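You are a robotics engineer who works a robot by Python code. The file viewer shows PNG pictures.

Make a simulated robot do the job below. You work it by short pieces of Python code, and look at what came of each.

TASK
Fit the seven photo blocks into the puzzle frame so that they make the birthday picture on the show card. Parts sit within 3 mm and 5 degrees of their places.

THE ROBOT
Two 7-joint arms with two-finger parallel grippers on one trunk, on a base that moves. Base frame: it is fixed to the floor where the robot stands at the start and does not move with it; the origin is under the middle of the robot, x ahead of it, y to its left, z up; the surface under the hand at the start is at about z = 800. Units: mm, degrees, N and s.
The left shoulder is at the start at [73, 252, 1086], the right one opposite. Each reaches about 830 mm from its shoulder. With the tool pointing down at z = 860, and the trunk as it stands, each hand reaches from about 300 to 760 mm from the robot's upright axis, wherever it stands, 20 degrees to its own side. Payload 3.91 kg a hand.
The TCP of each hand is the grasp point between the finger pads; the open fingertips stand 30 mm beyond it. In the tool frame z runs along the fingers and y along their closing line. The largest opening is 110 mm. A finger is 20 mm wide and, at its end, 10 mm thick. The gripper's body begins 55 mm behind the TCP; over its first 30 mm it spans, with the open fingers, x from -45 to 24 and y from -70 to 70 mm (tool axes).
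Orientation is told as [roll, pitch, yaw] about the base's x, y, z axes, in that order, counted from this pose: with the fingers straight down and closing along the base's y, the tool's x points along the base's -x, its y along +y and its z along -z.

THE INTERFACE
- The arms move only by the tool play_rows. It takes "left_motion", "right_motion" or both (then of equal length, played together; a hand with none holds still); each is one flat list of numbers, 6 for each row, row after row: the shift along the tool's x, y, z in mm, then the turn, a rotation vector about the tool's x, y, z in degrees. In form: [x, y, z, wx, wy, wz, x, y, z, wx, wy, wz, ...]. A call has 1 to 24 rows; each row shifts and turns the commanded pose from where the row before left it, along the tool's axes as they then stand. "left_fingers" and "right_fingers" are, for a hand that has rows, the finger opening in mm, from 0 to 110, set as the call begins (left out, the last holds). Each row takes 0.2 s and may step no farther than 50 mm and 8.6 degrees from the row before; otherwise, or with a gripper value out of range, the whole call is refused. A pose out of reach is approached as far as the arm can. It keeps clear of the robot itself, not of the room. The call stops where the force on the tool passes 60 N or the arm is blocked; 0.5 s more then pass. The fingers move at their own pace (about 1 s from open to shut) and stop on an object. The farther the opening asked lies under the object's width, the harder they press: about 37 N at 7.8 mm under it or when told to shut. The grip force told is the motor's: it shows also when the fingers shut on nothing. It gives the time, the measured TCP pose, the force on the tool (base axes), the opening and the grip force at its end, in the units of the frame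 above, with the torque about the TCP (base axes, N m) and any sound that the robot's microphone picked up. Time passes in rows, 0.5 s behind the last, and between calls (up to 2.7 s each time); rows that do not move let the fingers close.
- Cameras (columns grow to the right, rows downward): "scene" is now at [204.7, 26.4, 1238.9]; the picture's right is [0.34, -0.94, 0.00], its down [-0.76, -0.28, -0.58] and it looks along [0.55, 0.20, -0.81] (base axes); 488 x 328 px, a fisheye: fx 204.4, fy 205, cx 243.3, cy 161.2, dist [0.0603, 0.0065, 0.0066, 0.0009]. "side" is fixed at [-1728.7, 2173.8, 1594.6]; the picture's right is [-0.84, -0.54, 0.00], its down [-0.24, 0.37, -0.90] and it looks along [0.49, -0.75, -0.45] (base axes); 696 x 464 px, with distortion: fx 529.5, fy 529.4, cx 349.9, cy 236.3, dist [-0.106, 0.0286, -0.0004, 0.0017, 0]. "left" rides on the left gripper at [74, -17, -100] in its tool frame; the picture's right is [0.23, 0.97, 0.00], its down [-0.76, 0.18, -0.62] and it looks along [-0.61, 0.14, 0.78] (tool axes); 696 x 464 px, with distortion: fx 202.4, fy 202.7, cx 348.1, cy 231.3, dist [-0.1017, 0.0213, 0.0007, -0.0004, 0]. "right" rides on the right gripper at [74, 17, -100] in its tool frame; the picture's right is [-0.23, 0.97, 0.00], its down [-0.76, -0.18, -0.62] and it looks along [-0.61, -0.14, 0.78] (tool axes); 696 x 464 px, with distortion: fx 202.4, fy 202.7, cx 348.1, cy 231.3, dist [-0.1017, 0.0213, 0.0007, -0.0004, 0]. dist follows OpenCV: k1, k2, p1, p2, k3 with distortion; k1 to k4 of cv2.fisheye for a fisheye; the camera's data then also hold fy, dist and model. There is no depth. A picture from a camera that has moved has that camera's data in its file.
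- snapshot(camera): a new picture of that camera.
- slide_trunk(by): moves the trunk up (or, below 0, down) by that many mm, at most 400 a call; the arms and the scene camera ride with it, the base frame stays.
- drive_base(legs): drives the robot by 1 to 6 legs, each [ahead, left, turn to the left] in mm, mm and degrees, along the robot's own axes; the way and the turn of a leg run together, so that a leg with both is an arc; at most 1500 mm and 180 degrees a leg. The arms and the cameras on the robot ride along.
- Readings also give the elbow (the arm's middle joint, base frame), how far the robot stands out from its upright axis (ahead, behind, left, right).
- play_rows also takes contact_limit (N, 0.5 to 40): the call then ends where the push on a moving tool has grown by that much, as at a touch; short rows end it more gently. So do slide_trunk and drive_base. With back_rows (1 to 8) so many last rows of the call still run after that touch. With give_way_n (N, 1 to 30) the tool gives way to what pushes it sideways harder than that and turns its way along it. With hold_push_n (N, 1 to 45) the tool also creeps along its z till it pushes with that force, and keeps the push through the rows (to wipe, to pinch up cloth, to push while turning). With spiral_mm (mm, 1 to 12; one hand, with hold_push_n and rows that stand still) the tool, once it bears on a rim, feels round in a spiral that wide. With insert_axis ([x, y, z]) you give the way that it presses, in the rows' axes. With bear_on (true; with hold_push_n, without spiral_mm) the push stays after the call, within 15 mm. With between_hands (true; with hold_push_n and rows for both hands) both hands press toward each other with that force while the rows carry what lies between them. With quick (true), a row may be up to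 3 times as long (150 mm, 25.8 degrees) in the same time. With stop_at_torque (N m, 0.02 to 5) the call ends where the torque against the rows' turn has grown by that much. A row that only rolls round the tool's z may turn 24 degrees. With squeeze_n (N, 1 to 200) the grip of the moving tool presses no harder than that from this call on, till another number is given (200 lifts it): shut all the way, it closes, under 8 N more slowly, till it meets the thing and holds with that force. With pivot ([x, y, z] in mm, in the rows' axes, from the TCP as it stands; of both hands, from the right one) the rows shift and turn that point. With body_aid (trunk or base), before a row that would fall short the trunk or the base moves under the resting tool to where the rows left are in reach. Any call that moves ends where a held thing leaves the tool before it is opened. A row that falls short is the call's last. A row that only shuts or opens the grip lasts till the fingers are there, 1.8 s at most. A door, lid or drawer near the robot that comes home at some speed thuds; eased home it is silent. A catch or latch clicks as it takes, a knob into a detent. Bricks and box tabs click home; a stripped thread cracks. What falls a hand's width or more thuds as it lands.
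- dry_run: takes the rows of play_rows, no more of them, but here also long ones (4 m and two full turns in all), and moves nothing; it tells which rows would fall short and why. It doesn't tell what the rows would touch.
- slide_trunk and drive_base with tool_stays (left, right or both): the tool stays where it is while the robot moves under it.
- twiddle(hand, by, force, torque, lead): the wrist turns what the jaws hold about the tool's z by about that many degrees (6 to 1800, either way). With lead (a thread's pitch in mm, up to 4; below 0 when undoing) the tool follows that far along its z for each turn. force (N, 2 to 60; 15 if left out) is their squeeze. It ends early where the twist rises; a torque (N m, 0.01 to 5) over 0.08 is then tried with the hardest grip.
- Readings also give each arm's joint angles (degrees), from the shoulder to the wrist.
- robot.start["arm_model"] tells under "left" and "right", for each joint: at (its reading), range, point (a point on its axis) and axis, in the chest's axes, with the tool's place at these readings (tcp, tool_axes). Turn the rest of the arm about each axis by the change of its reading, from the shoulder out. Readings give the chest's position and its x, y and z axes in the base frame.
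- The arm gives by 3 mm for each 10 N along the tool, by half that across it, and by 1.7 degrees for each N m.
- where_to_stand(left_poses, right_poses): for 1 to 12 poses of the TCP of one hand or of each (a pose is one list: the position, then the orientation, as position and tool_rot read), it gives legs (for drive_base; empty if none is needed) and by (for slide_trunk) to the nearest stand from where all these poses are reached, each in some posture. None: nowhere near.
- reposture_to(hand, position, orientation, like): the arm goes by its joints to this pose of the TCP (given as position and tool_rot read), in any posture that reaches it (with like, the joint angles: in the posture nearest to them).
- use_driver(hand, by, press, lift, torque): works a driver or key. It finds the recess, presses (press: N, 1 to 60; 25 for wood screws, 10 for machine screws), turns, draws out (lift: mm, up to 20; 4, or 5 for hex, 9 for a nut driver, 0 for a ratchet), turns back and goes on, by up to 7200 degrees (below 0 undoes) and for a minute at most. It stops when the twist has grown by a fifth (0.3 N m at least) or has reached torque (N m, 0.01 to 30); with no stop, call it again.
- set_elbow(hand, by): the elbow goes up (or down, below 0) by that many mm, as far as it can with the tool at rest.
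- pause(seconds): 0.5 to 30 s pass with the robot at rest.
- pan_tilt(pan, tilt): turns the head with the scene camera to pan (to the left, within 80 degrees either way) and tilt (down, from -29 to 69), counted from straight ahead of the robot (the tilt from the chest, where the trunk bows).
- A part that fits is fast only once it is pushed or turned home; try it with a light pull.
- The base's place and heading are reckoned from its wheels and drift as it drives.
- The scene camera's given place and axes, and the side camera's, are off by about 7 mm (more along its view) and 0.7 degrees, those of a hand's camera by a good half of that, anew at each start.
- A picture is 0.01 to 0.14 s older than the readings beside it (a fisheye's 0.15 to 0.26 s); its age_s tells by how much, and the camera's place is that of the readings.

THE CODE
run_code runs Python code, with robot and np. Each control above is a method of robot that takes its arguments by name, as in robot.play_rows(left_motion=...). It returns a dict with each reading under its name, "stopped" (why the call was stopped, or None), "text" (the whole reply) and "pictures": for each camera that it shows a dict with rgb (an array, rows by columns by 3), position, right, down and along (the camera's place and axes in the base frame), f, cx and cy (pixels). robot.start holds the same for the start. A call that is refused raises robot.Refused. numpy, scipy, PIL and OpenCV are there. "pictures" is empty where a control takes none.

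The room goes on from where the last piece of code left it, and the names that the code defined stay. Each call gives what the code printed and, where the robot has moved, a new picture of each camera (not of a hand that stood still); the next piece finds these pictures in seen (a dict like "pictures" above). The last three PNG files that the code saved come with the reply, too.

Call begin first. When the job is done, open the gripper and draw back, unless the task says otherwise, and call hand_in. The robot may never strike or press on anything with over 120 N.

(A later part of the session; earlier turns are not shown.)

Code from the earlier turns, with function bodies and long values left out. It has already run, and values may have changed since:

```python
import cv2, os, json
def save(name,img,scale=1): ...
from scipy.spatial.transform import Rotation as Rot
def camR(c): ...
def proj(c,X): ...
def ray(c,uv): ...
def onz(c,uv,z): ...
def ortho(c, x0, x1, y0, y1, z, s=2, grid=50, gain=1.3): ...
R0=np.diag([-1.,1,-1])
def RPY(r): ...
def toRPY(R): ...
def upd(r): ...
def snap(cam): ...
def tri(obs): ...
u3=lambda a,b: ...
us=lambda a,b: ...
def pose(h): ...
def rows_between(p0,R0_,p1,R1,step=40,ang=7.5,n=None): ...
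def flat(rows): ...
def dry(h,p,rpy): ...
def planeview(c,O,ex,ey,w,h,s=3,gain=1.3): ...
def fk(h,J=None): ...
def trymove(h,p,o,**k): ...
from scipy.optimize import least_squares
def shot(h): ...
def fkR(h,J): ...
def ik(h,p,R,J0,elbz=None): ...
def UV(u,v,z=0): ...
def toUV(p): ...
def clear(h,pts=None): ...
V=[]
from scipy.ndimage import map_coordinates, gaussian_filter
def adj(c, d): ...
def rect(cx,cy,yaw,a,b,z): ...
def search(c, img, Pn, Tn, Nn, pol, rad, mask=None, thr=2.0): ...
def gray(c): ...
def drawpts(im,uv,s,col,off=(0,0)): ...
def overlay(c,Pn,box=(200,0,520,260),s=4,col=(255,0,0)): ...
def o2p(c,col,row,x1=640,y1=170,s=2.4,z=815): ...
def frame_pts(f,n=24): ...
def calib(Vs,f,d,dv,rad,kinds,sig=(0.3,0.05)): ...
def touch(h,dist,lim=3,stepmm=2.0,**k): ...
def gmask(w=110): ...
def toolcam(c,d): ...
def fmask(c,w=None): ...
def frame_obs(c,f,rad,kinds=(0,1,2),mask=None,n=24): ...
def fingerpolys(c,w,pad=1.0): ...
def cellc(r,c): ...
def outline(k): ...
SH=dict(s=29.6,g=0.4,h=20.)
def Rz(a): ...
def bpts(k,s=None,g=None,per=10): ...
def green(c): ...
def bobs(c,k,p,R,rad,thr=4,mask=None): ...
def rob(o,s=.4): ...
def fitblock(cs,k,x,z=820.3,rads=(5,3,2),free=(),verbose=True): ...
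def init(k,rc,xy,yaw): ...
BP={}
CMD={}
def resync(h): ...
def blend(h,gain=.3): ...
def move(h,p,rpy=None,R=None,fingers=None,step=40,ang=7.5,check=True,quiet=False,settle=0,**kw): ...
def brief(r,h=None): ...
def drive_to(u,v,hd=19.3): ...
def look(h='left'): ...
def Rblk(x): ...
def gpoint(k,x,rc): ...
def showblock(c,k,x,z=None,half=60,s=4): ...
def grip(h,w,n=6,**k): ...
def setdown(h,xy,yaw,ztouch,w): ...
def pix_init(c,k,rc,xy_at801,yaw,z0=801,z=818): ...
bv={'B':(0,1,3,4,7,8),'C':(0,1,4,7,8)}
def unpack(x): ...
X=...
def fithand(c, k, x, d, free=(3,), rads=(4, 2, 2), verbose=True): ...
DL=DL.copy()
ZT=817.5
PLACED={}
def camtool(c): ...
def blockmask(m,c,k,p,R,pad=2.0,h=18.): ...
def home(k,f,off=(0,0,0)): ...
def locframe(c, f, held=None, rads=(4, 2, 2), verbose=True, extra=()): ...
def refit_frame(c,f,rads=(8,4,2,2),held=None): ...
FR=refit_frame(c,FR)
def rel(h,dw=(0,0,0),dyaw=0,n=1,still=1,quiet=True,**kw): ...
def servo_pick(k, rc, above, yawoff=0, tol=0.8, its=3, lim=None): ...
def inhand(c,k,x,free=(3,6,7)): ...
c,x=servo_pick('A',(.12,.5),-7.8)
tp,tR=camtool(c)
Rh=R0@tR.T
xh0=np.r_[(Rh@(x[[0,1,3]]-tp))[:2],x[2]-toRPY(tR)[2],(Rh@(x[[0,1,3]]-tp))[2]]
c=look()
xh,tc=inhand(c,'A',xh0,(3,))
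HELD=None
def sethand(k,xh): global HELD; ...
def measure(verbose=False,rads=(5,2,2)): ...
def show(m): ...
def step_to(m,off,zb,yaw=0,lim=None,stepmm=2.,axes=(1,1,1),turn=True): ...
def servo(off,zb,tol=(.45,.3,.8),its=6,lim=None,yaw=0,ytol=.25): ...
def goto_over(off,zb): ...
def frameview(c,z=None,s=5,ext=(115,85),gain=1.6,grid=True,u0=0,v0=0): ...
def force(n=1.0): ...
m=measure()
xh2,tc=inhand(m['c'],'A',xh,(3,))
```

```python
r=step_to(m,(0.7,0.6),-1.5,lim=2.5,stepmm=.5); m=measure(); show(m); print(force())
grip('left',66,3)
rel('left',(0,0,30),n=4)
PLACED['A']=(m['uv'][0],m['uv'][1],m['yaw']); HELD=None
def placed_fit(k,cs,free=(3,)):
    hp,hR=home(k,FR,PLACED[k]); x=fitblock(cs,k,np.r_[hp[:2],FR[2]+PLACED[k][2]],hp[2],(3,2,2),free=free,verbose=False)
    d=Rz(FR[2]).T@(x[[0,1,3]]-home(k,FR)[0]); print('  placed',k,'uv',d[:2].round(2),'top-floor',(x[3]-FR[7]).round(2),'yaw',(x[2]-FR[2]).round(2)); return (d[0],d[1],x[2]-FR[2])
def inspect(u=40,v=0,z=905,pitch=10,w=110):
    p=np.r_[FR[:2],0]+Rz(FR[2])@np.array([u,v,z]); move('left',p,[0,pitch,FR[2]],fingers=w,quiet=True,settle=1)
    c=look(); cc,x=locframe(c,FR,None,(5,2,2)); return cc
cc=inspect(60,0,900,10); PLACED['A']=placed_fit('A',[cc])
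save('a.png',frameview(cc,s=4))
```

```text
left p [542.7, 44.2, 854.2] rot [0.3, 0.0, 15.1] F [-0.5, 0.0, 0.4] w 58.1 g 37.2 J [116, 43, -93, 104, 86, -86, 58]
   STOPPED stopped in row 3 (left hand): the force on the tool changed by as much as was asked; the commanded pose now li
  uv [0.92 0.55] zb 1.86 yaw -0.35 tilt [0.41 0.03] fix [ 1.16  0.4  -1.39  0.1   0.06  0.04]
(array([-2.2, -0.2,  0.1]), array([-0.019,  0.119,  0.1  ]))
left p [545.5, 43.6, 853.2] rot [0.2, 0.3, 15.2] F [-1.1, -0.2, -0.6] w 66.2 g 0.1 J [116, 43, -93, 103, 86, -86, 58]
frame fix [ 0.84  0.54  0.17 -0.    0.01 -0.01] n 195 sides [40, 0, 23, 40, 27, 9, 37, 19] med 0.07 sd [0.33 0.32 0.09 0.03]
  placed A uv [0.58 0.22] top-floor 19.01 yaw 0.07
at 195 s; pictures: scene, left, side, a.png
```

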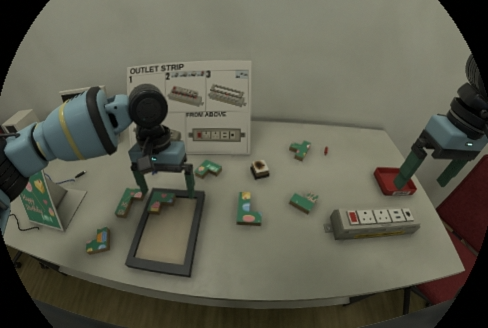

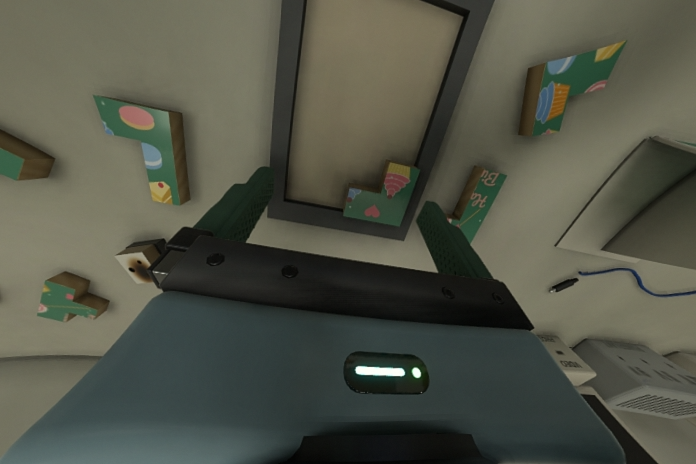

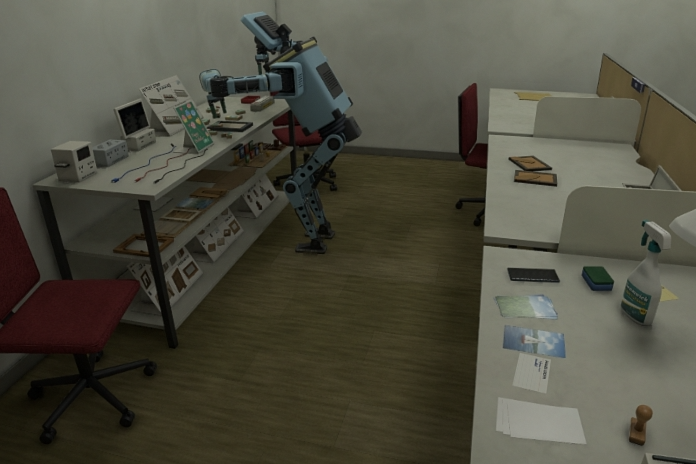

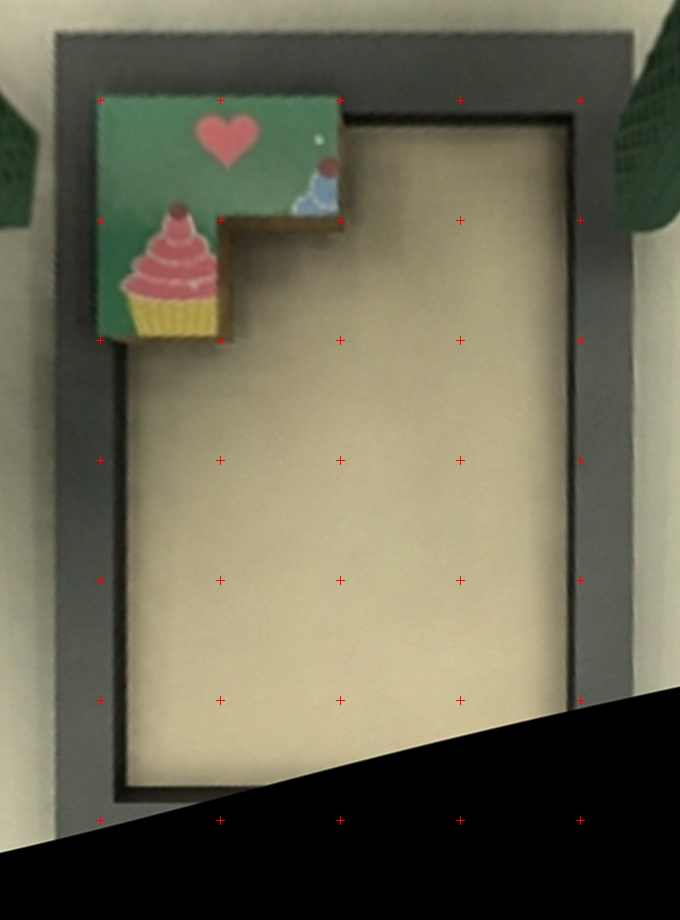

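```python
ccA=cc
cc2=inspect(20,-70,900,0); placed_fit('A',[cc2]); placed_fit('A',[cc2,ccA])
BP['B']=fitblock([cc2],'B',init('B',(0,4),(553.2,-157.7),194.2),ZT,(5,3,2))
def wrap(a): return (a+180)%360-180
def turn_to(p,yaw,fingers=None):
    # go to p with the hand's yaw led the way that the wrist allows (-200..+105)
    y0=toRPY(CMD['left'][1])[2]; y0=y0-360 if y0>120 else y0; p0=CMD['left'][0]; p=np.array(p,float)
    n=int(np.ceil(abs(yaw-y0)/120)) or 1
    for i in range(1,n+1): r=move('left',p0+(p-p0)*i/n,[0,0,y0+(yaw-y0)*i/n],fingers=fingers,quiet=i<n,settle=int(i==n),step=30)
    return r
def pick(k,rc,w,depth=7.8,yawoff=0):
    g=gpoint(k,BP[k],rc); yaw=wrap(BP[k][2]+yawoff); yaw=yaw-360 if yaw>115 else yaw
    turn_to([g[0],g[1],895],yaw,w); move('left',[g[0],g[1],872],[0,0,yaw],step=10,quiet=True)
    c=look(); BP[k]=fitblock([c],k,BP[k],ZT,(6,3,2)); im=showblock(c,k,BP[k])
    c,x=servo_pick(k,rc,-depth,yawoff)
    tp,tR=camtool(c); Rh=R0@tR.T; q=Rh@(x[[0,1,3]]-tp); xh0=np.r_[q[:2],wrap(x[2]-toRPY(tR)[2]),q[2]]; print('before closing',xh0.round(2))
    im2=showblock(c,k,x)
    grip('left',0)
    rel('left',(0,0,48),n=5)
    c=look(); xh,tc=inhand(c,k,xh0,(3,)); xf,tc=inhand(c,k,xh0,())
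    save('a.png',np.hstack([im,im2,showblock(tc,k,xh)])); return xh0,xh,xf
xh0,xh,xf=pick('B',(1.0,3),70)
```

```text
frame fix [-0.12 -0.5   1.34  0.   -0.05  0.03] n 173 sides [32, 20, 0, 35, 27, 40, 0, 19] med 0.04 sd [0.26 0.34 0.17 0.04]
  placed A uv [-0.12 -0.8 ] top-floor 19.64 yaw -0.05
  placed A uv [0.75 0.31] top-floor 18.49 yaw 0.04
B [ 594.8  -173.38  194.1   817.5    30.      0.27    0.      0.  ] n 50 med 0.09
left p [599.6, -164.4, 894.1] rot [0.1, -0.2, -165.6] F [-0.1, -1.5, 0.3] w 70.1 g 0.0 J [119, 11, -90, 88, 89, -90, -106]
B [ 594.69 -171.03  193.94  817.5    30.      0.27    0.      0.  ] n 77 med 0.11
  B [ 594.55 -171.09  193.99  817.26] err [ -0.51   1.66 -30.87] -0.23 tilt [ 0.28 -0.11]
  B [ 594.27 -172.9   194.09  819.05] err [ 0.99  0.67 -0.3 ] 0.06 tilt [0.27 0.25]
  B [ 594.8  -171.72  194.01  818.42] err [-0.36 -0.53 -0.25] 0.02 tilt [-0.34  0.18]
before closing [  8.05   8.06   0.02 -22.37]
left p [600.2, -162.0, 840.7] rot [-0.2, 0.1, -166.1] F [0.6, 0.3, 0.1] w 28.2 g 37.3 J [115, 10, -94, 87, 85, -85, -107]
B [  8.25   7.07  -0.83 -22.18  30.     0.27   0.     0.  ] n 20 med 0.15
B [  8.34   7.06  -0.88 -22.37  30.     0.27   0.     0.  ] n 20 med 0.15
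at 209 s; pictures: scene, left, side, a.png
```

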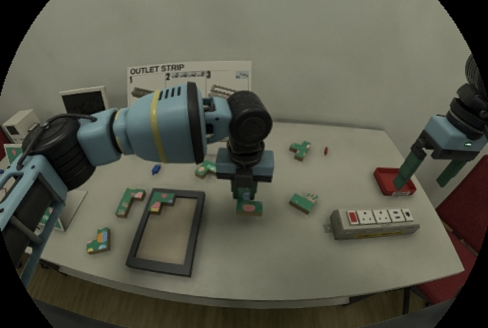

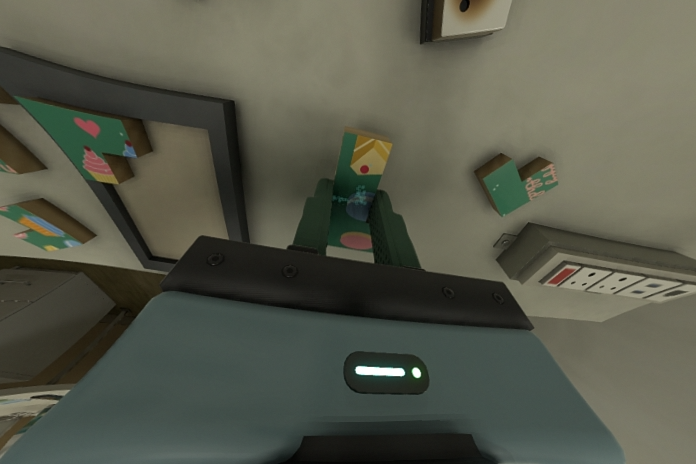

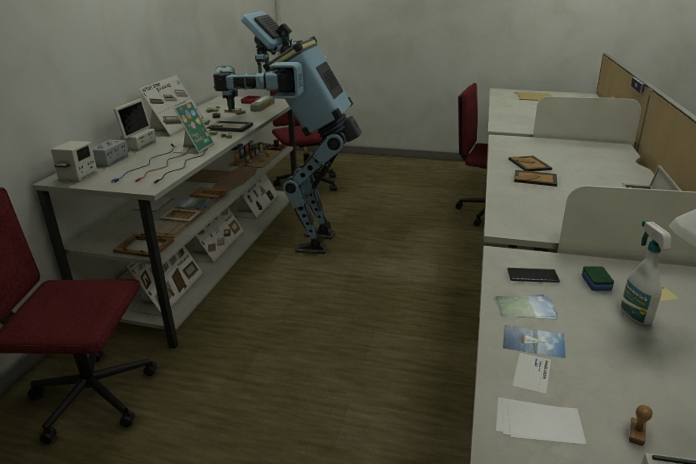

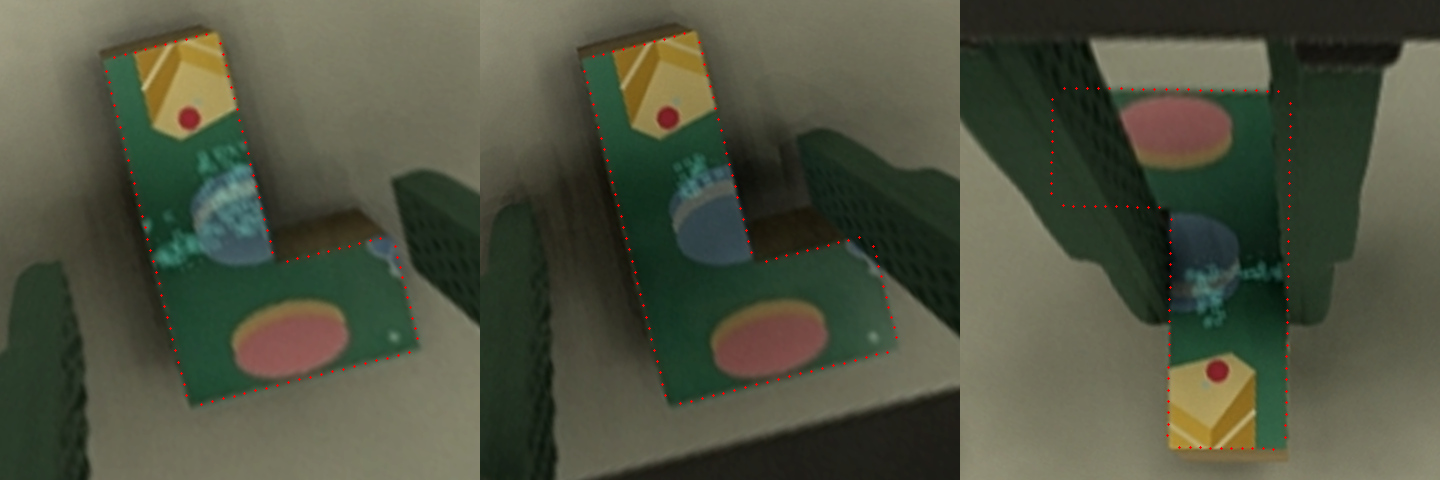

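```python
def searchc(c,Pn,Tn,Nn,rad,mask,thr=5.):
    uv=proj(c,Pn);t=proj(c,Pn+Tn*.5)-uv;t/=np.maximum(np.linalg.norm(t,axis=1,keepdims=True),1e-9)
    nn=np.c_[t[:,1],-t[:,0]];nn*=np.sign(((proj(c,Pn+Nn*.5)-uv)*nn).sum(1))[:,None]
    s=np.arange(-rad-1,rad+1.01,.25);g2=0
    for ch in range(3):
        img=gaussian_filter(c['rgb'][...,ch].astype(float),.5);prof=0
        q=uv[None,:,None]+s[None,None,:,None]*nn[None,:,None]+np.array([-1.5,-.75,0,.75,1.5])[:,None,None,None]*t[None,:,None]
        prof=map_coordinates(img,[q[...,1],q[...,0]],order=3,mode='nearest').mean(0)
        g2=g2+(prof[:,4:]-prof[:,:-4])**2
    g=np.sqrt(g2);s2=s[2:-2]
    i=g.argmax(1);ok=(i>0)&(i<len(s2)-1);i=np.clip(i,1,len(s2)-2);r=np.arange(len(i))
    den=g[r,i-1]-2*g[r,i]+g[r,i+1];off=s2[i]+.125*(g[r,i-1]-g[r,i+1])/np.where(np.abs(den)<1e-9,-1,den)
    m=uv+off[:,None]*nn;ok&=g[r,i]>thr;H,W=mask.shape
    ok&=(m[:,0]>3)&(m[:,0]<W-4)&(m[:,1]>3)&(m[:,1]<H-4)
    ok&=mask[np.clip(m[:,1].round().astype(int),0,H-1),np.clip(m[:,0].round().astype(int),0,W-1)]>0
    return m,nn,ok
def fitc(cs,k,x,free=(3,),rads=(1.75,1.25),verbose=True,masks=None,bottom=True,hfree=False):
    # full-colour edges of the top outline and of the lower edges that face the camera
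    x=np.r_[x[:4],SH['s'],SH['g'],0,0,SH['h']].astype(float); idx=[0,1,2]+list(free)+([8] if hfree else [])
    def Rm(y): return Rot.from_euler('xyz',[y[6],y[7],y[2]],degrees=True).as_matrix()
    def pts(y):
        Pn,Tn,Nn,I=bpts(k,y[4],y[5]); R=Rm(y)
        return np.vstack([Pn,Pn-[0,0,y[8]]])@R.T+y[[0,1,3]],np.vstack([Tn,Tn])@R.T,np.vstack([Nn,Nn])@R.T
    for rad in rads:
        obs=[]
        for j,c in enumerate(cs):
            Pw,Tw,Nw=pts(x); n=len(Pw)//2; mk=fmask(c) if masks is None else masks[j]
            m,nn,ok=searchc(c,Pw,Tw,Nw,rad,mk)
            wd=((proj(c,Pw[n:])-proj(c,Pw[:n]))*nn[:n]).sum(1)   # px width of the side face
            ok[:n]&=(wd<-.3)|(wd>3); ok[n:]&=(wd>3)&bottom
            top=np.ones((464,696),np.uint8); blockmask(top,c,k,x[[0,1,3]],Rm(x),.5,0.)
            ok[n:]&=top[np.clip(m[n:,1].round().astype(int),0,463),np.clip(m[n:,0].round().astype(int),0,695)]>0
            obs.append((m,nn,ok))
        def res(v):
            y=x.copy();y[idx]=v;Pw=pts(y)[0]
            return rob(np.concatenate([((proj(c,Pw[ok])-m[ok])*nn[ok]).sum(1) for c,(m,nn,ok) in zip(cs,obs)]),.3)
        s=least_squares(res,x[idx]); x[idx]=s.x
    if verbose: print(' fitc',k,x.round(2),'n',len(s.fun),'med',np.median(np.abs(s.fun)).round(2))
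    return x
def handcam(c):
    tc=toolcam(c,DL); tc['position']=R0@tc['position']
    for a in('right','down','along'): tc[a]=R0@tc[a]
    return tc
tc=handcam(look())
xx=fitc([tc],'B',xh,(3,)); xx=fitc([tc],'B',xh,(3,),hfree=True); xx=fitc([tc],'B',xf,())
# sizes from the many-view set, with colour edges
ff,dd,bb,zt,gg,dvv=unpack(X); cs=[adj(c,dd+dvv[i]) for i,c in enumerate(V)]
for k in 'BC':
    fitc([cs[i] for i in bv[k]],k,np.r_[bb[k],zt],(3,4,5),hfree=True)
    fitc([cs[i] for i in bv[k]],k,np.r_[bb[k],zt],(3,5),hfree=True)
hp,hR=home('A',FR,PLACED['A']); xa=np.r_[hp[:2],FR[2],hp[2]+.6]
for cs_ in([ccA],[cc2],[ccA,cc2]):
    x=fitc(cs_,'A',xa,(3,),bottom=False); print('   ',(Rz(FR[2]).T@(x[[0,1,3]]-home('A',FR)[0])+[0,0,SH['h']]).round(2))
x=fitc([ccA,cc2],'A',xa,(3,5),bottom=False); print('   ',(Rz(FR[2]).T@(x[[0,1,3]]-home('A',FR)[0])+[0,0,SH['h']]).round(2))
```

```text
fitc B [  8.24   6.93  -0.84 -22.22  30.     0.27   0.     0.    17.6 ] n 39 med 0.13
 fitc B [  8.07   6.98  -0.67 -22.02  30.     0.27   0.     0.    16.13] n 40 med 0.12
 fitc B [  8.31   6.85  -1.01 -22.37  30.     0.27   0.     0.    17.6 ] n 40 med 0.15
 fitc B [ 607.35 -144.22  196.27  817.08   30.04    0.06    0.      0.     17.51] n 586 med 0.08
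 fitc B [ 607.33 -144.22  196.28  817.09   30.      0.04    0.      0.     17.51] n 588 med 0.08
 fitc C [370.55 165.59 -48.76 817.28  30.09   0.29   0.     0.    18.04] n 532 med 0.11
 fitc C [370.55 165.55 -48.77 817.31  30.     0.23   0.     0.    18.05] n 529 med 0.12
 fitc A [536.6   45.59  15.35 831.32  30.     0.27   0.     0.    17.6 ] n 59 med 0.04
    [ 0.21 -0.02 19.71]
 fitc A [536.47  44.72  15.08 831.1   30.     0.27   0.     0.    17.6 ] n 39 med 0.06
    [-0.14 -0.83 19.49]
 fitc A [536.93  46.17  15.35 829.88  30.     0.27   0.     0.    17.6 ] n 97 med 0.13
    [ 0.69  0.45 18.27]
 fitc A [537.19  46.48  15.25 829.14  30.     0.05   0.     0.    17.6 ] n 98 med 0.06
    [ 1.02  0.69 17.53]
at 209 s; pictures: none, as the robot has not moved
```

```python
SH.update(g=0.08,h=17.7)
xx=fitc([tc],'B',xh,(3,))
xp=np.r_[xx[0],7.45,-.17,xx[3],30,SH['g'],0,0]
def showblock2(c,k,x,half=55,s=9,gain=2.0):
    im=planeview(c,[x[0]+half,x[1]+half,x[3]],[0,-1,0],[-1,0,0],2*half,2*half,s,gain).copy()
    Pw=bpts(k)[0]@Rz(x[2]).T
    for q in Pw: cv2.circle(im,(int(round((half-q[1])*s-.5)),int(round((half-q[0])*s-.5))),1,(255,0,0),-1)
    return im
save('a.png',showblock2(tc,'B',xp))
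```

```text
fitc B [  8.53   6.85  -0.88 -22.74  30.     0.08   0.     0.    17.7 ] n 39 med 0.14
at 209 s; pictures: a.png
```

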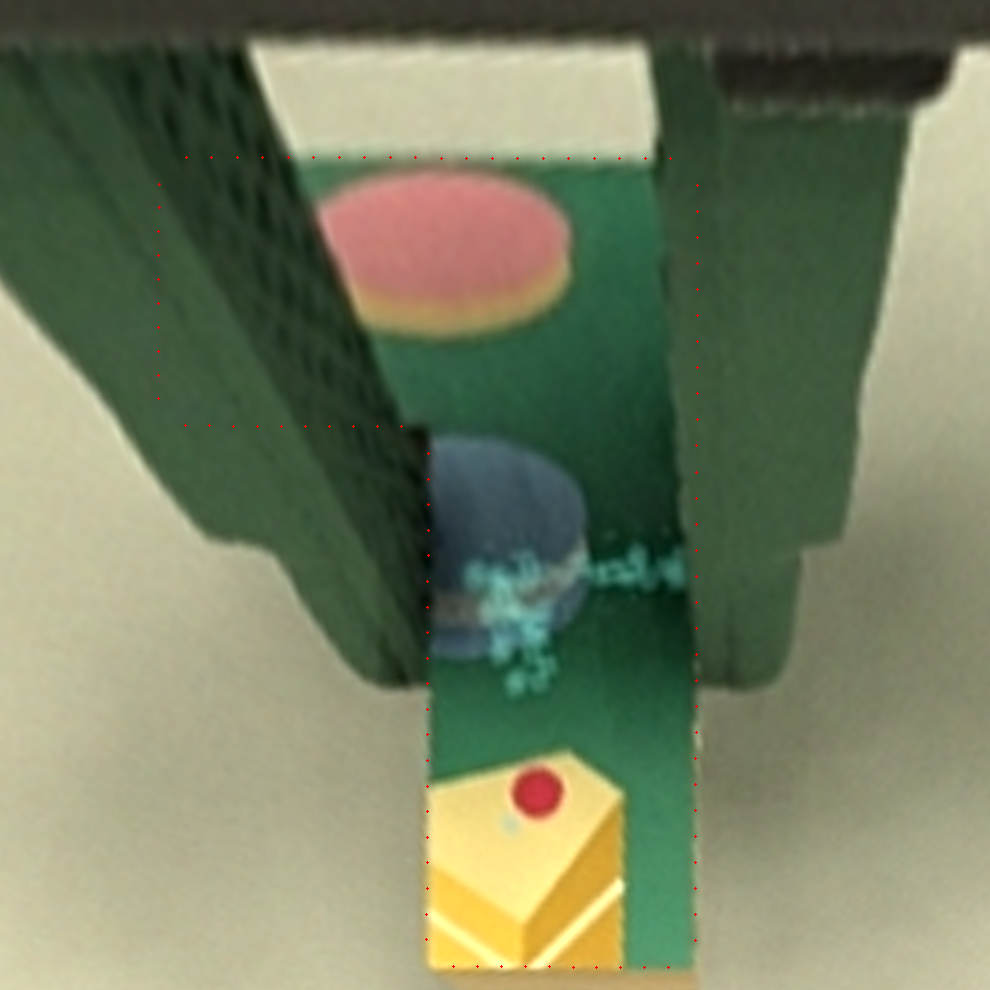

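```python
PLACED['A']=(0.95,0.65,0.)
xp[2]=-.4; xp[1]=7.35; sethand('B',xp)
p=CMD['left'][0]; move('left',[p[0],p[1],905],quiet=True)
hp,hR=home('B',FR); turn_to([hp[0]-8,hp[1]-9,900],FR[2])
goto_over((-2.5,0),32)
m=servo((-2.5,0),20.5,tol=(1,.25,1))
save('a.png',frameview(m['c'],s=5,ext=(75,85),u0=40))
```

```text
left p [536.2, -36.2, 900.7] rot [0.0, -0.1, 15.1] F [0.1, -0.2, 0.2] w 28.2 g 37.3 J [123, 35, -91, 108, 92, -90, 71]
left p [535.7, -37.3, 884.7] rot [0.0, -0.1, 15.4] F [0.1, -0.2, -0.2] w 28.2 g 37.3 J [122, 35, -92, 109, 90, -88, 71]
  uv [-0.79 -0.92] zb 32.27 yaw -0.27 tilt [ 0.03 -0.16] fix [-0.33  0.37  0.07  0.   -0.   -0.09]
  uv [-3.46  0.68] zb 19.86 yaw 0.25 tilt [-0.05  0.45] fix [ 0.39 -0.14  0.07 -0.   -0.02 -0.07]
  uv [-1.92 -0.45] zb 19.89 yaw 0.35 tilt [0.05 0.02] fix [ 0.9  -0.97 -0.55 -0.03 -0.04 -0.01]
  uv [-3.04 -0.77] zb 21.1 yaw -0.27 tilt [-0.09 -0.04] fix [-0.22  0.89 -0.57 -0.03 -0.01 -0.02]
  uv [-1.69  0.34] zb 20.95 yaw -0.15 tilt [-0.05  0.03] fix [ 0.47 -0.67 -1.04 -0.05 -0.02  0.01]
  uv [-2.97 -0.61] zb 20.44 yaw -0.23 tilt [ 0.08 -0.02] fix [ 0.58  0.22  0.22  0.   -0.03 -0.07]
  uv [-3.08  0.36] zb 20.55 yaw 0.24 tilt [-0.08 -0.05] fix [-0.38  0.29 -0.94 -0.04 -0.01 -0.13]
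at 221 s; pictures: scene, left, side, a.png
```

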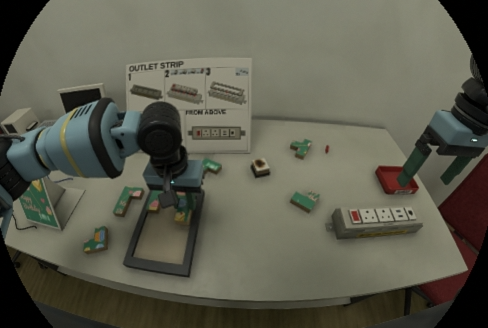

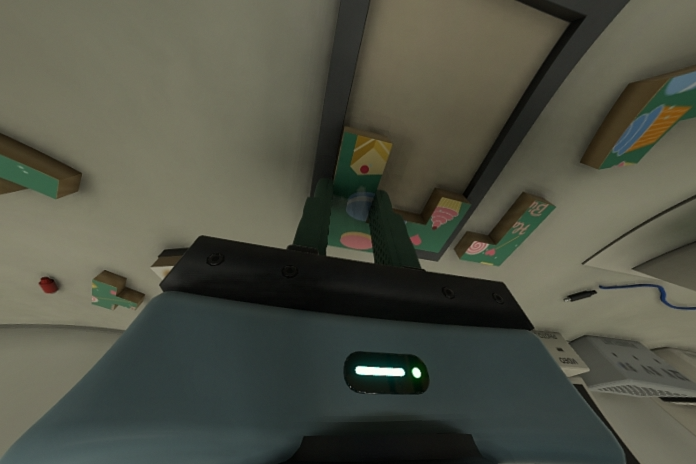

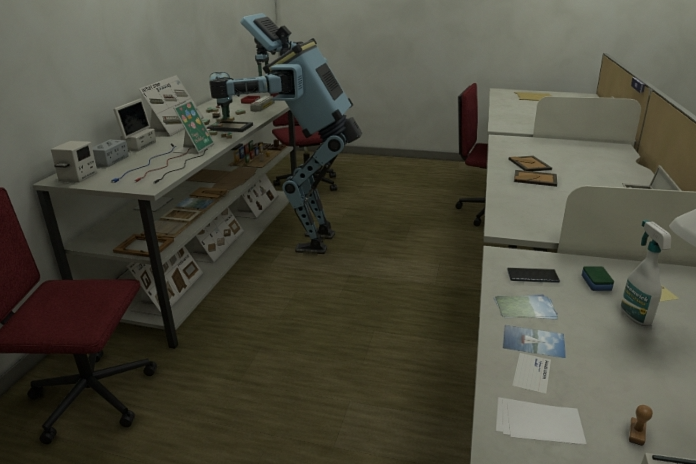

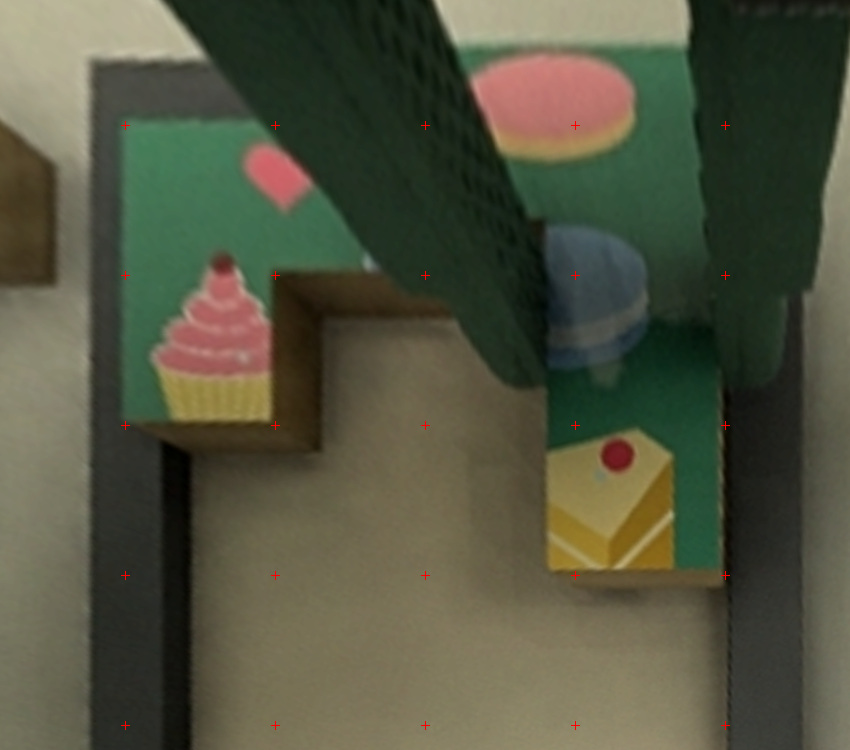

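```python
def nudge(m,off,zb,yaw=0,lim=None,gain=.55,stepmm=1.,ytol=.2,dead=(.3,.15)):
    e=np.array(off)-m['uv']; e=np.where(np.abs(e)<np.array(dead),0,e); e=np.where(np.abs(e)<1.6,e*gain,e-np.sign(e)*.5)
    dy=yaw-m['yaw']; dy=0 if abs(dy)<ytol else dy*.7
    dz=0 if zb is None else zb-m['zb']
    dw=Rz(FR[2])@np.r_[e,dz]; p,R=CMD['left']; Rfix=Rz(dy)
    if np.abs(m['tilt']).max()>.35: Rfix=Rfix@Rot.from_rotvec(-.6*np.radians(Rz(FR[2])@np.r_[m['tilt'],0])).as_matrix()
    arm=R@(HELD[1]+HELD[2]@np.array([0,0,-SH['h']])); p1=p+dw-(Rfix@arm-arm)
    n=min(23,max(1,int(np.ceil(np.linalg.norm(dw)/stepmm))))
    r=upd(robot.play_rows(left_motion=flat(rows_between(p,R,p1,Rfix@R,n=n)+[[0]*6]),**({'contact_limit':lim} if lim else {})))
    if r['stopped']: brief(r,'left'); resync('left')
    else: CMD['left']=(p1,Rfix@R)
    m=measure(); show(m); m['stopped']=r['stopped']; return m
def align(off,zb,tol=(.6,.3),its=8,ytol=.35,lim=2.5,ztol=.9):
    m=measure(); show(m); m['stopped']=None
    for i in range(its):
        if (np.abs(np.array(off)-m['uv'])<tol).all() and abs(m['yaw'])<ytol and abs(m['zb']-zb)<ztol: break
        m=nudge(m,off,zb if abs(m['zb']-zb)>ztol*.6 else None,lim=lim)
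        if m['stopped']: break
    return m
m=nudge(m,(-2.5,0),14,lim=2.5)
if not m['stopped']: m=align((-2.5,0.1),10,tol=(1,.35))
if not m['stopped']: m=nudge(m,(-2.5,0.1),4.5,lim=3)
print(force())
```

```text
uv [-2.78  0.95] zb 12.52 yaw 0.27 tilt [-0.04  0.01] fix [ 0.44  0.06 -0.61 -0.03 -0.   -0.05]
  uv [-2.78  0.94] zb 12.53 yaw 0.27 tilt [-0.04  0.01] fix [ 0.44  0.05 -0.6  -0.03 -0.   -0.05]
  uv [-2.85  1.3 ] zb 9.81 yaw 0.32 tilt [-0.06  0.05] fix [-0.1   1.18 -0.05 -0.    0.   -0.02]
  uv [-12.42  -0.56] zb 10.45 yaw -0.31 tilt [-0.09  0.02] fix [-8.71 -2.17 -1.23 -0.06 -0.01 -0.13]
  uv [ 6.49 -0.49] zb 11.39 yaw -0.24 tilt [0.01 0.  ] fix [-0.03  0.14 -1.06 -0.05 -0.01 -0.03]
  uv [-7.39  0.31] zb 9.66 yaw 0.22 tilt [-0.01  0.02] fix [-6.22 -0.88 -0.75 -0.04 -0.   -0.09]
  uv [ 3.89 -0.05] zb 8.94 yaw 0.28 tilt [-0.06  0.01] fix [ 0.55  0.69 -0.56 -0.03 -0.   -0.02]
  uv [-3.69  1.05] zb 10.16 yaw -0.25 tilt [-0.03  0.01] fix [ 0.84  0.65 -0.47 -0.02 -0.01  0.02]
  uv [-2.33 -0.02] zb 10.29 yaw -0.18 tilt [-0.1   0.06] fix [ 0.85  0.09 -0.54 -0.03 -0.   -0.05]
  uv [-7.31  0.05] zb 3.85 yaw -0.29 tilt [-0.03 -0.01] fix [-3.98 -1.73 -0.41 -0.02  0.   -0.08]
(array([-0.9,  0.2, -0.4]), array([ 0.033, -0.03 , -0.01 ]))
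at 235 s; pictures: scene, left, side
```

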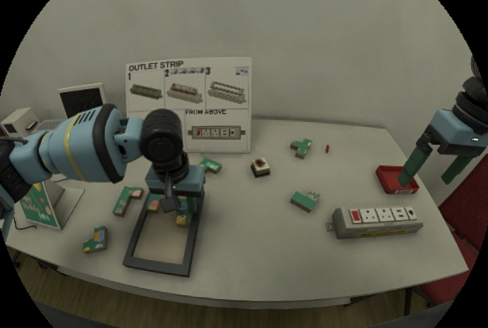

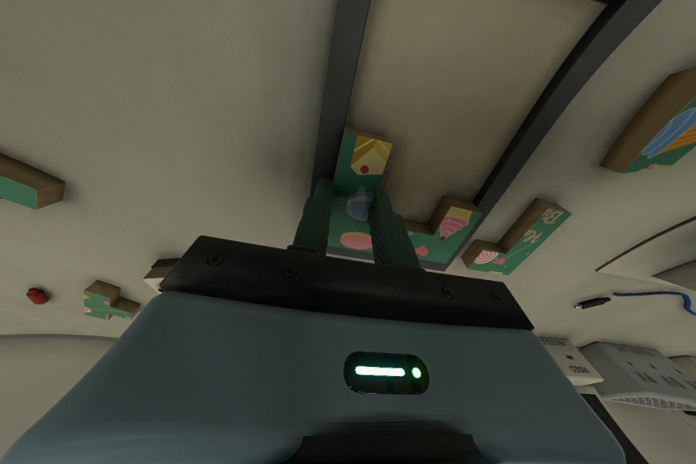

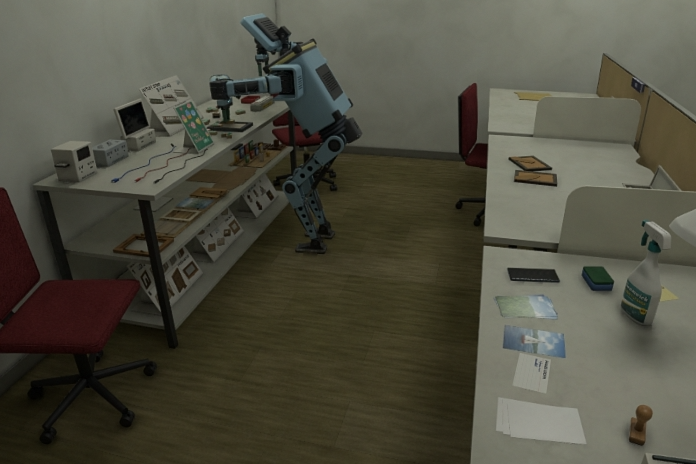

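```python
FR[0]-=.4; FR[1]-=.1
def locframe(c,f,held=None,rads=(4,2,2),verbose=True,sxy=1.0):
    x=np.zeros(6); p0=np.array(c['position']); Rc=camR(c)
    def cam(x):
        o=dict(c); dR=Rot.from_rotvec(np.radians(x[3:])).as_matrix(); o['position']=p0+x[:3]; o['right'],o['down'],o['along']=Rc@dR.T; return o
    Pn,Tn,Nn,K=frame_pts(f,40); Rf=Rz(f[2])
    for rad in rads:
        cc=cam(x); m=fmask(c)
        for k,off in PLACED.items(): blockmask(m,cc,k,*home(k,f,off),pad=2.5)
        if held is not None:
            tp,tR=camtool(cc); blockmask(m,cc,held[0],tp+tR@held[1],tR@held[2],pad=2.5)
        m=cv2.erode(m,np.ones((3,3),np.uint8))
        mm,nn,ok=frame_obs(cc,f,rad,(0,2),m,40)
        ok&=np.hypot(mm[:,0]-348,mm[:,1]-231)<300
        for i in range(12):
            if ok[i*40:(i+1)*40].sum()<3: ok[i*40:(i+1)*40]=False
        def res(x): return np.r_[rob(((proj(cam(x),Pn[ok])-mm[ok])*nn[ok]).sum(1),max(.3,rad/5)),(x-[0,0,-.5,0,0,0])/np.array([sxy,sxy,.8,.1,.1,.2*sxy])*.35]
        s=least_squares(res,x); x=s.x
    n=ok.sum(); cov=np.linalg.inv(s.jac.T@s.jac)*.35**2
    sides=[int(ok[i*40:(i+1)*40].sum()) for i in(0,1,2,3,8,9,10,11)]
    if verbose: print('frame fix',x.round(2),'n',n,'sides',sides,'med',np.median(np.abs(s.fun[:n])).round(2))
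    o=cam(x); o['sides']=sides; o['med']=np.median(np.abs(s.fun[:n])); return o,x
def refit_frame(c,f,rads=(8,4,2,2),held=None):
    cc,x=locframe(c,f,held,rads,sxy=30); f=f.copy()
    q=np.r_[f[:2],0]-np.r_[cc['position'][:2],0]; f[:2]=(Rz(-x[5])@q)[:2]+c['position'][:2]; f[2]-=x[5]; return f
def show(m): print('  uv',m['uv'].round(2),'zb',m['zb'].round(2),'yaw',m['yaw'].round(2),'tilt',m['tilt'].round(2),'fix',m['x'].round(2),m['c']['sides'],m['c']['med'].round(2))
def measure(verbose=False,rads=(3.5,2,2)):
    c=look(); cc,x=locframe(c,FR,HELD,rads,verbose)
    tp,tR=camtool(cc); k=HELD[0]; p=tp+tR@HELD[1]; R=tR@HELD[2]; pb=p-R[:,2]*SH['h']
    hp,hR=home(k,FR); d=Rz(FR[2]).T@(pb-hp); e=Rot.from_matrix(Rz(FR[2]).T@R).as_euler('xyz',degrees=True)
    if np.abs(x[:3]).max()>4: print('   !! large fix',x.round(2))
    return dict(c=cc,x=x,uv=d[:2],zb=pb[2]-FR[7],yaw=e[2],tilt=e[:2],R=R,p=p,stopped=None)
def slide(du,dv,dz=0,lim=2.2,stepmm=.5):
    dw=Rz(FR[2])@np.array([du,dv,dz],float); n=min(23,int(np.ceil(np.linalg.norm(dw)/stepmm)))
    r=rel('left',dw,n=n,contact_limit=lim); m=measure(); m['stopped']=r['stopped']; show(m); return m
m=measure(); show(m)
m=nudge(m,(-2.5,0),1.8,lim=2.5)
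m=slide(0,-3); print(force())
```

```text
uv [-2.74  0.36] zb 3.71 yaw -0.25 tilt [-0.02 -0.01] fix [ 0.11 -0.4  -0.65 -0.02  0.01 -0.04] [34, 0, 0, 0, 26, 0, 0, 0] 0.04
  uv [-2.65 -0.13] zb 2.93 yaw 0.26 tilt [0.03 0.08] fix [-0.12  0.43 -1.12 -0.03  0.01 -0.03] [34, 0, 0, 0, 26, 0, 0, 0] 0.04
left p [534.5, -38.4, 854.9] rot [0.3, 0.0, 15.7] F [0.5, 0.6, -0.4] w 28.2 g 37.0 J [120, 35, -94, 109, 87, -86, 72]
   STOPPED stopped in row 6 (left hand): the force on the tool changed by as much as was asked; the commanded pose now li
  uv [-1.73 -0.29] zb 2.18 yaw 0.02 tilt [0.32 0.05] fix [-0.18  0.63 -0.84 -0.01  0.03 -0.1 ] [34, 0, 0, 0, 26, 0, 0, 0] 0.04
(array([-0.1, -0.3, -0.3]), array([-0.007,  0.012, -0.01 ]))
at 239 s; pictures: scene, side
```

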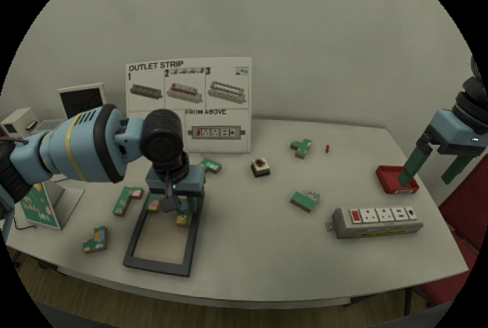

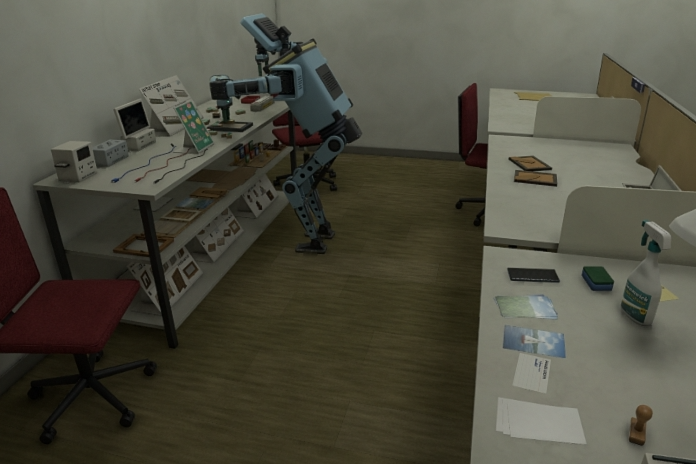

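```python
ZTAB=FR[7]-12
def sil_pts(f,c,n=40):
    Pn,Tn,Nn,K=frame_pts(f,n); side=((np.array(c['position'])-Pn)*Nn).sum(1); Pn=Pn.copy()
    Pn[(K==0)&(side>0),2]=f[7]-12; Pn[(K==2)&(side>0),2]=f[6]
    return Pn,Tn,Nn,K
def locframe(c,f,held=None,rads=(4,2,2),verbose=True,sxy=1.0):
    x=np.zeros(6); p0=np.array(c['position']); Rc=camR(c)
    def cam(x):
        o=dict(c); dR=Rot.from_rotvec(np.radians(x[3:])).as_matrix(); o['position']=p0+x[:3]; o['right'],o['down'],o['along']=Rc@dR.T; return o
    Pn,Tn,Nn,K=sil_pts(f,c); G=gray(c)
    for rad in rads:
        cc=cam(x); m=fmask(c)
        for k,off in PLACED.items(): blockmask(m,cc,k,*home(k,f,off),pad=2.)
        if held is not None:
            tp,tR=camtool(cc); blockmask(m,cc,held[0],tp+tR@held[1],tR@held[2],pad=2.)
        m=cv2.erode(m,np.ones((3,3),np.uint8))
        mm,nn,ok=search(cc,G,Pn,Tn,Nn,np.array([1,1,-1])[K],rad,m,4); ok&=K!=1
        ok&=np.hypot(mm[:,0]-348,mm[:,1]-231)<300
        for i in range(12):
            if ok[i*40:(i+1)*40].sum()<3: ok[i*40:(i+1)*40]=False
        def res(x): return np.r_[rob(((proj(cam(x),Pn[ok])-mm[ok])*nn[ok]).sum(1),max(.3,rad/5)),(x-[0,0,-.5,0,0,0])/np.array([sxy,sxy,.8,.1,.1,.2*sxy])*.35]
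        s=least_squares(res,x); x=s.x
    n=ok.sum(); sides=[int(ok[i*40:(i+1)*40].sum()) for i in(0,1,2,3,8,9,10,11)]
    e=np.full(480,np.nan); e[ok]=s.fun[:n]
    o=cam(x); o['sides']=sides; o['med']=np.median(np.abs(s.fun[:n])); o['res']=[round(float(np.nanmedian(e[i*40:(i+1)*40])),2) if ok[i*40:(i+1)*40].any() else None for i in(0,1,2,3,8,9,10,11)]
    if verbose: print('frame fix',x.round(2),'n',n,'sides',sides,'med',o['med'].round(2),o['res'])
    return o,x
m=measure(True); show(m)
m=slide(4.5,0.2); print(force())
```

```text
frame fix [-0.08  0.25  0.05  0.01 -0.02 -0.07] n 94 sides [34, 0, 20, 0, 26, 0, 14, 0] med 0.07 [-0.06, None, 0.03, None, 0.09, None, 0.0, None]
  uv [-2.21 -1.  ] zb 3.82 yaw -0.03 tilt [-0.26  0.05] fix [-0.08  0.25  0.05  0.01 -0.02 -0.07] [34, 0, 20, 0, 26, 0, 14, 0] 0.07
left p [536.4, -37.2, 857.2] rot [-0.2, 0.1, 15.6] F [0.2, 1.7, -1.0] w 28.2 g 37.2 J [120, 35, -94, 108, 87, -86, 71]
   STOPPED stopped in row 6 (left hand): the force on the tool changed by as much as was asked; the commanded pose now li
  uv [-0.12 -1.08] zb 3.55 yaw -0.11 tilt [-0.19  0.03] fix [ 0.19 -0.76  0.22  0.03 -0.1  -0.02] [32, 0, 20, 0, 26, 0, 14, 0] 0.08
(array([-0.4,  2.8,  0.5]), array([ 0.067,  0.054, -0.05 ]))
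at 241 s; pictures: scene, side
```

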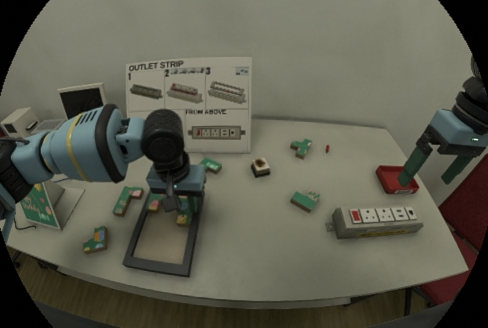

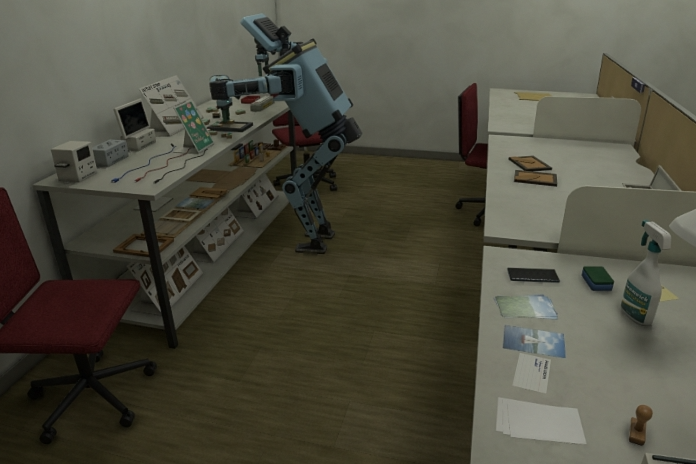

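```python
m=slide(0,0.4,-1.5,lim=3.5); print(force())
m=slide(3,0,0,lim=2.5); print(force())
m=slide(-0.2,0,-3.5,lim=3); print(force())
```

```text
uv [-0.1  -1.04] zb 1.48 yaw -0.08 tilt [-0.18  0.07] fix [ 0.13 -0.53 -0.18 -0.01 -0.07 -0.07] [33, 0, 20, 0, 25, 0, 14, 0] 0.06
(array([-0.4,  0.3, -0.9]), array([-0.017,  0.015, -0.02 ]))
  uv [ 1.15 -1.1 ] zb 1.74 yaw -0.12 tilt [-0.02  0.04] fix [-0.03  0.08 -0.53 -0.03 -0.04 -0.05] [33, 0, 20, 0, 25, 0, 13, 0] 0.08
(array([ 0.4,  2.3, -1.8]), array([ 0.151,  0.021, -0.09 ]))
left p [537.8, -37.1, 855.0] rot [0.2, 0.1, 15.6] F [-1.2, 2.0, -0.7] w 28.2 g 37.0 J [119, 34, -94, 108, 87, -86, 71]
   STOPPED stopped in row 2 (left hand): the force on the tool changed by as much as was asked; the commanded pose now li
  uv [ 0.72 -1.14] zb 2.14 yaw -0.18 tilt [0.17 0.1 ] fix [-0.34  1.2  -0.64  0.01 -0.03 -0.15] [33, 0, 20, 0, 25, 0, 13, 0] 0.08
(array([-2.3,  3.6, -1.2]), array([ 0.13 ,  0.172, -0.16 ]))
at 248 s; pictures: scene, side
```

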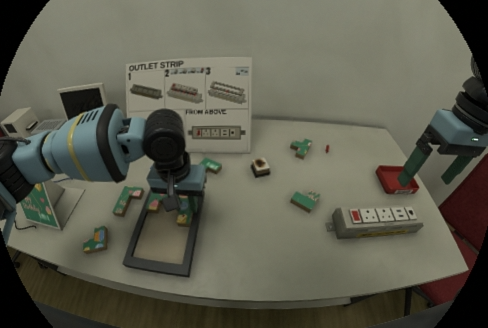

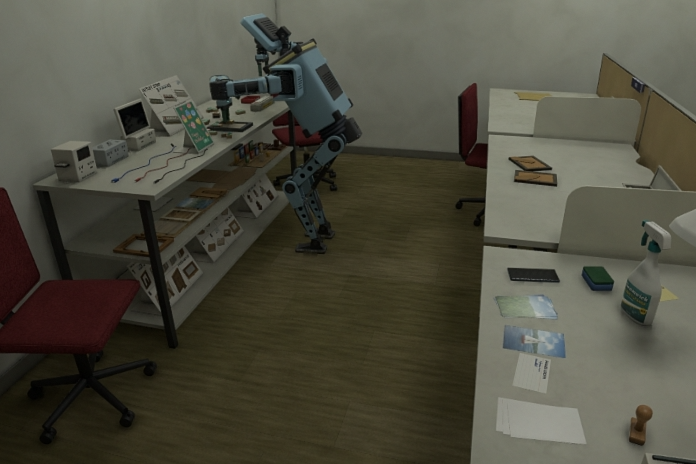

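```python
def release(w,m):
    global HELD
    grip('left',w,3); rel('left',(0,0,30),n=4); PLACED[HELD[0]]=(m['uv'][0],m['uv'][1],m['yaw']); HELD=None
def placed_fit(k,cs,free=(),verbose=True):
    hp,hR=home(k,FR,PLACED[k]); x=fitblock(cs,k,np.r_[hp[:2],FR[2]+PLACED[k][2]],hp[2],(2.5,2),free=free,verbose=False)
    x=fitc(cs,k,x,free,verbose=False,bottom=False)
    d=Rz(FR[2]).T@(x[[0,1,3]]-home(k,FR)[0])
    if verbose: print('  placed',k,'uv',d[:2].round(2),'top-floor',(x[3]-FR[7]).round(2),'yaw',(x[2]-FR[2]).round(2))
    return (d[0],d[1],x[2]-FR[2])
release(44,m)
i1=inspect(70,0,900,12); i2=inspect(10,10,905,0)
for k in 'AB': placed_fit(k,[i1,i2],(3,)); PLACED[k]=placed_fit(k,[i1,i2])
save('a.png',frameview(i1,s=6,ext=(70,85),u0=45))
```

```text
left p [537.7, -36.9, 855.1] rot [0.0, -0.1, 15.6] F [0.3, 0.6, 0.6] w 44.3 g 0.0 J [119, 34, -94, 108, 87, -86, 71]
frame fix [ 0.01  0.51 -0.56  0.05 -0.   -0.04] n 140 sides [36, 0, 23, 40, 27, 0, 14, 0] med 0.04 [0.01, None, 0.02, 0.01, -0.02, None, -0.04, None]
frame fix [ 0.62  0.71 -0.38 -0.01 -0.1  -0.04] n 198 sides [40, 10, 22, 40, 27, 40, 19, 0] med 0.06 [0.02, -0.03, -0.0, 0.01, -0.03, 0.01, -0.08, None]
  placed A uv [0.95 0.94] top-floor 17.64 yaw 0.4
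  placed A uv [0.92 0.91] top-floor 17.7 yaw 0.4
  placed B uv [ 1.14 -0.94] top-floor 17.44 yaw -0.02
  placed B uv [ 1.07 -0.89] top-floor 17.7 yaw -0.01
at 253 s; pictures: scene, left, side, a.png
```

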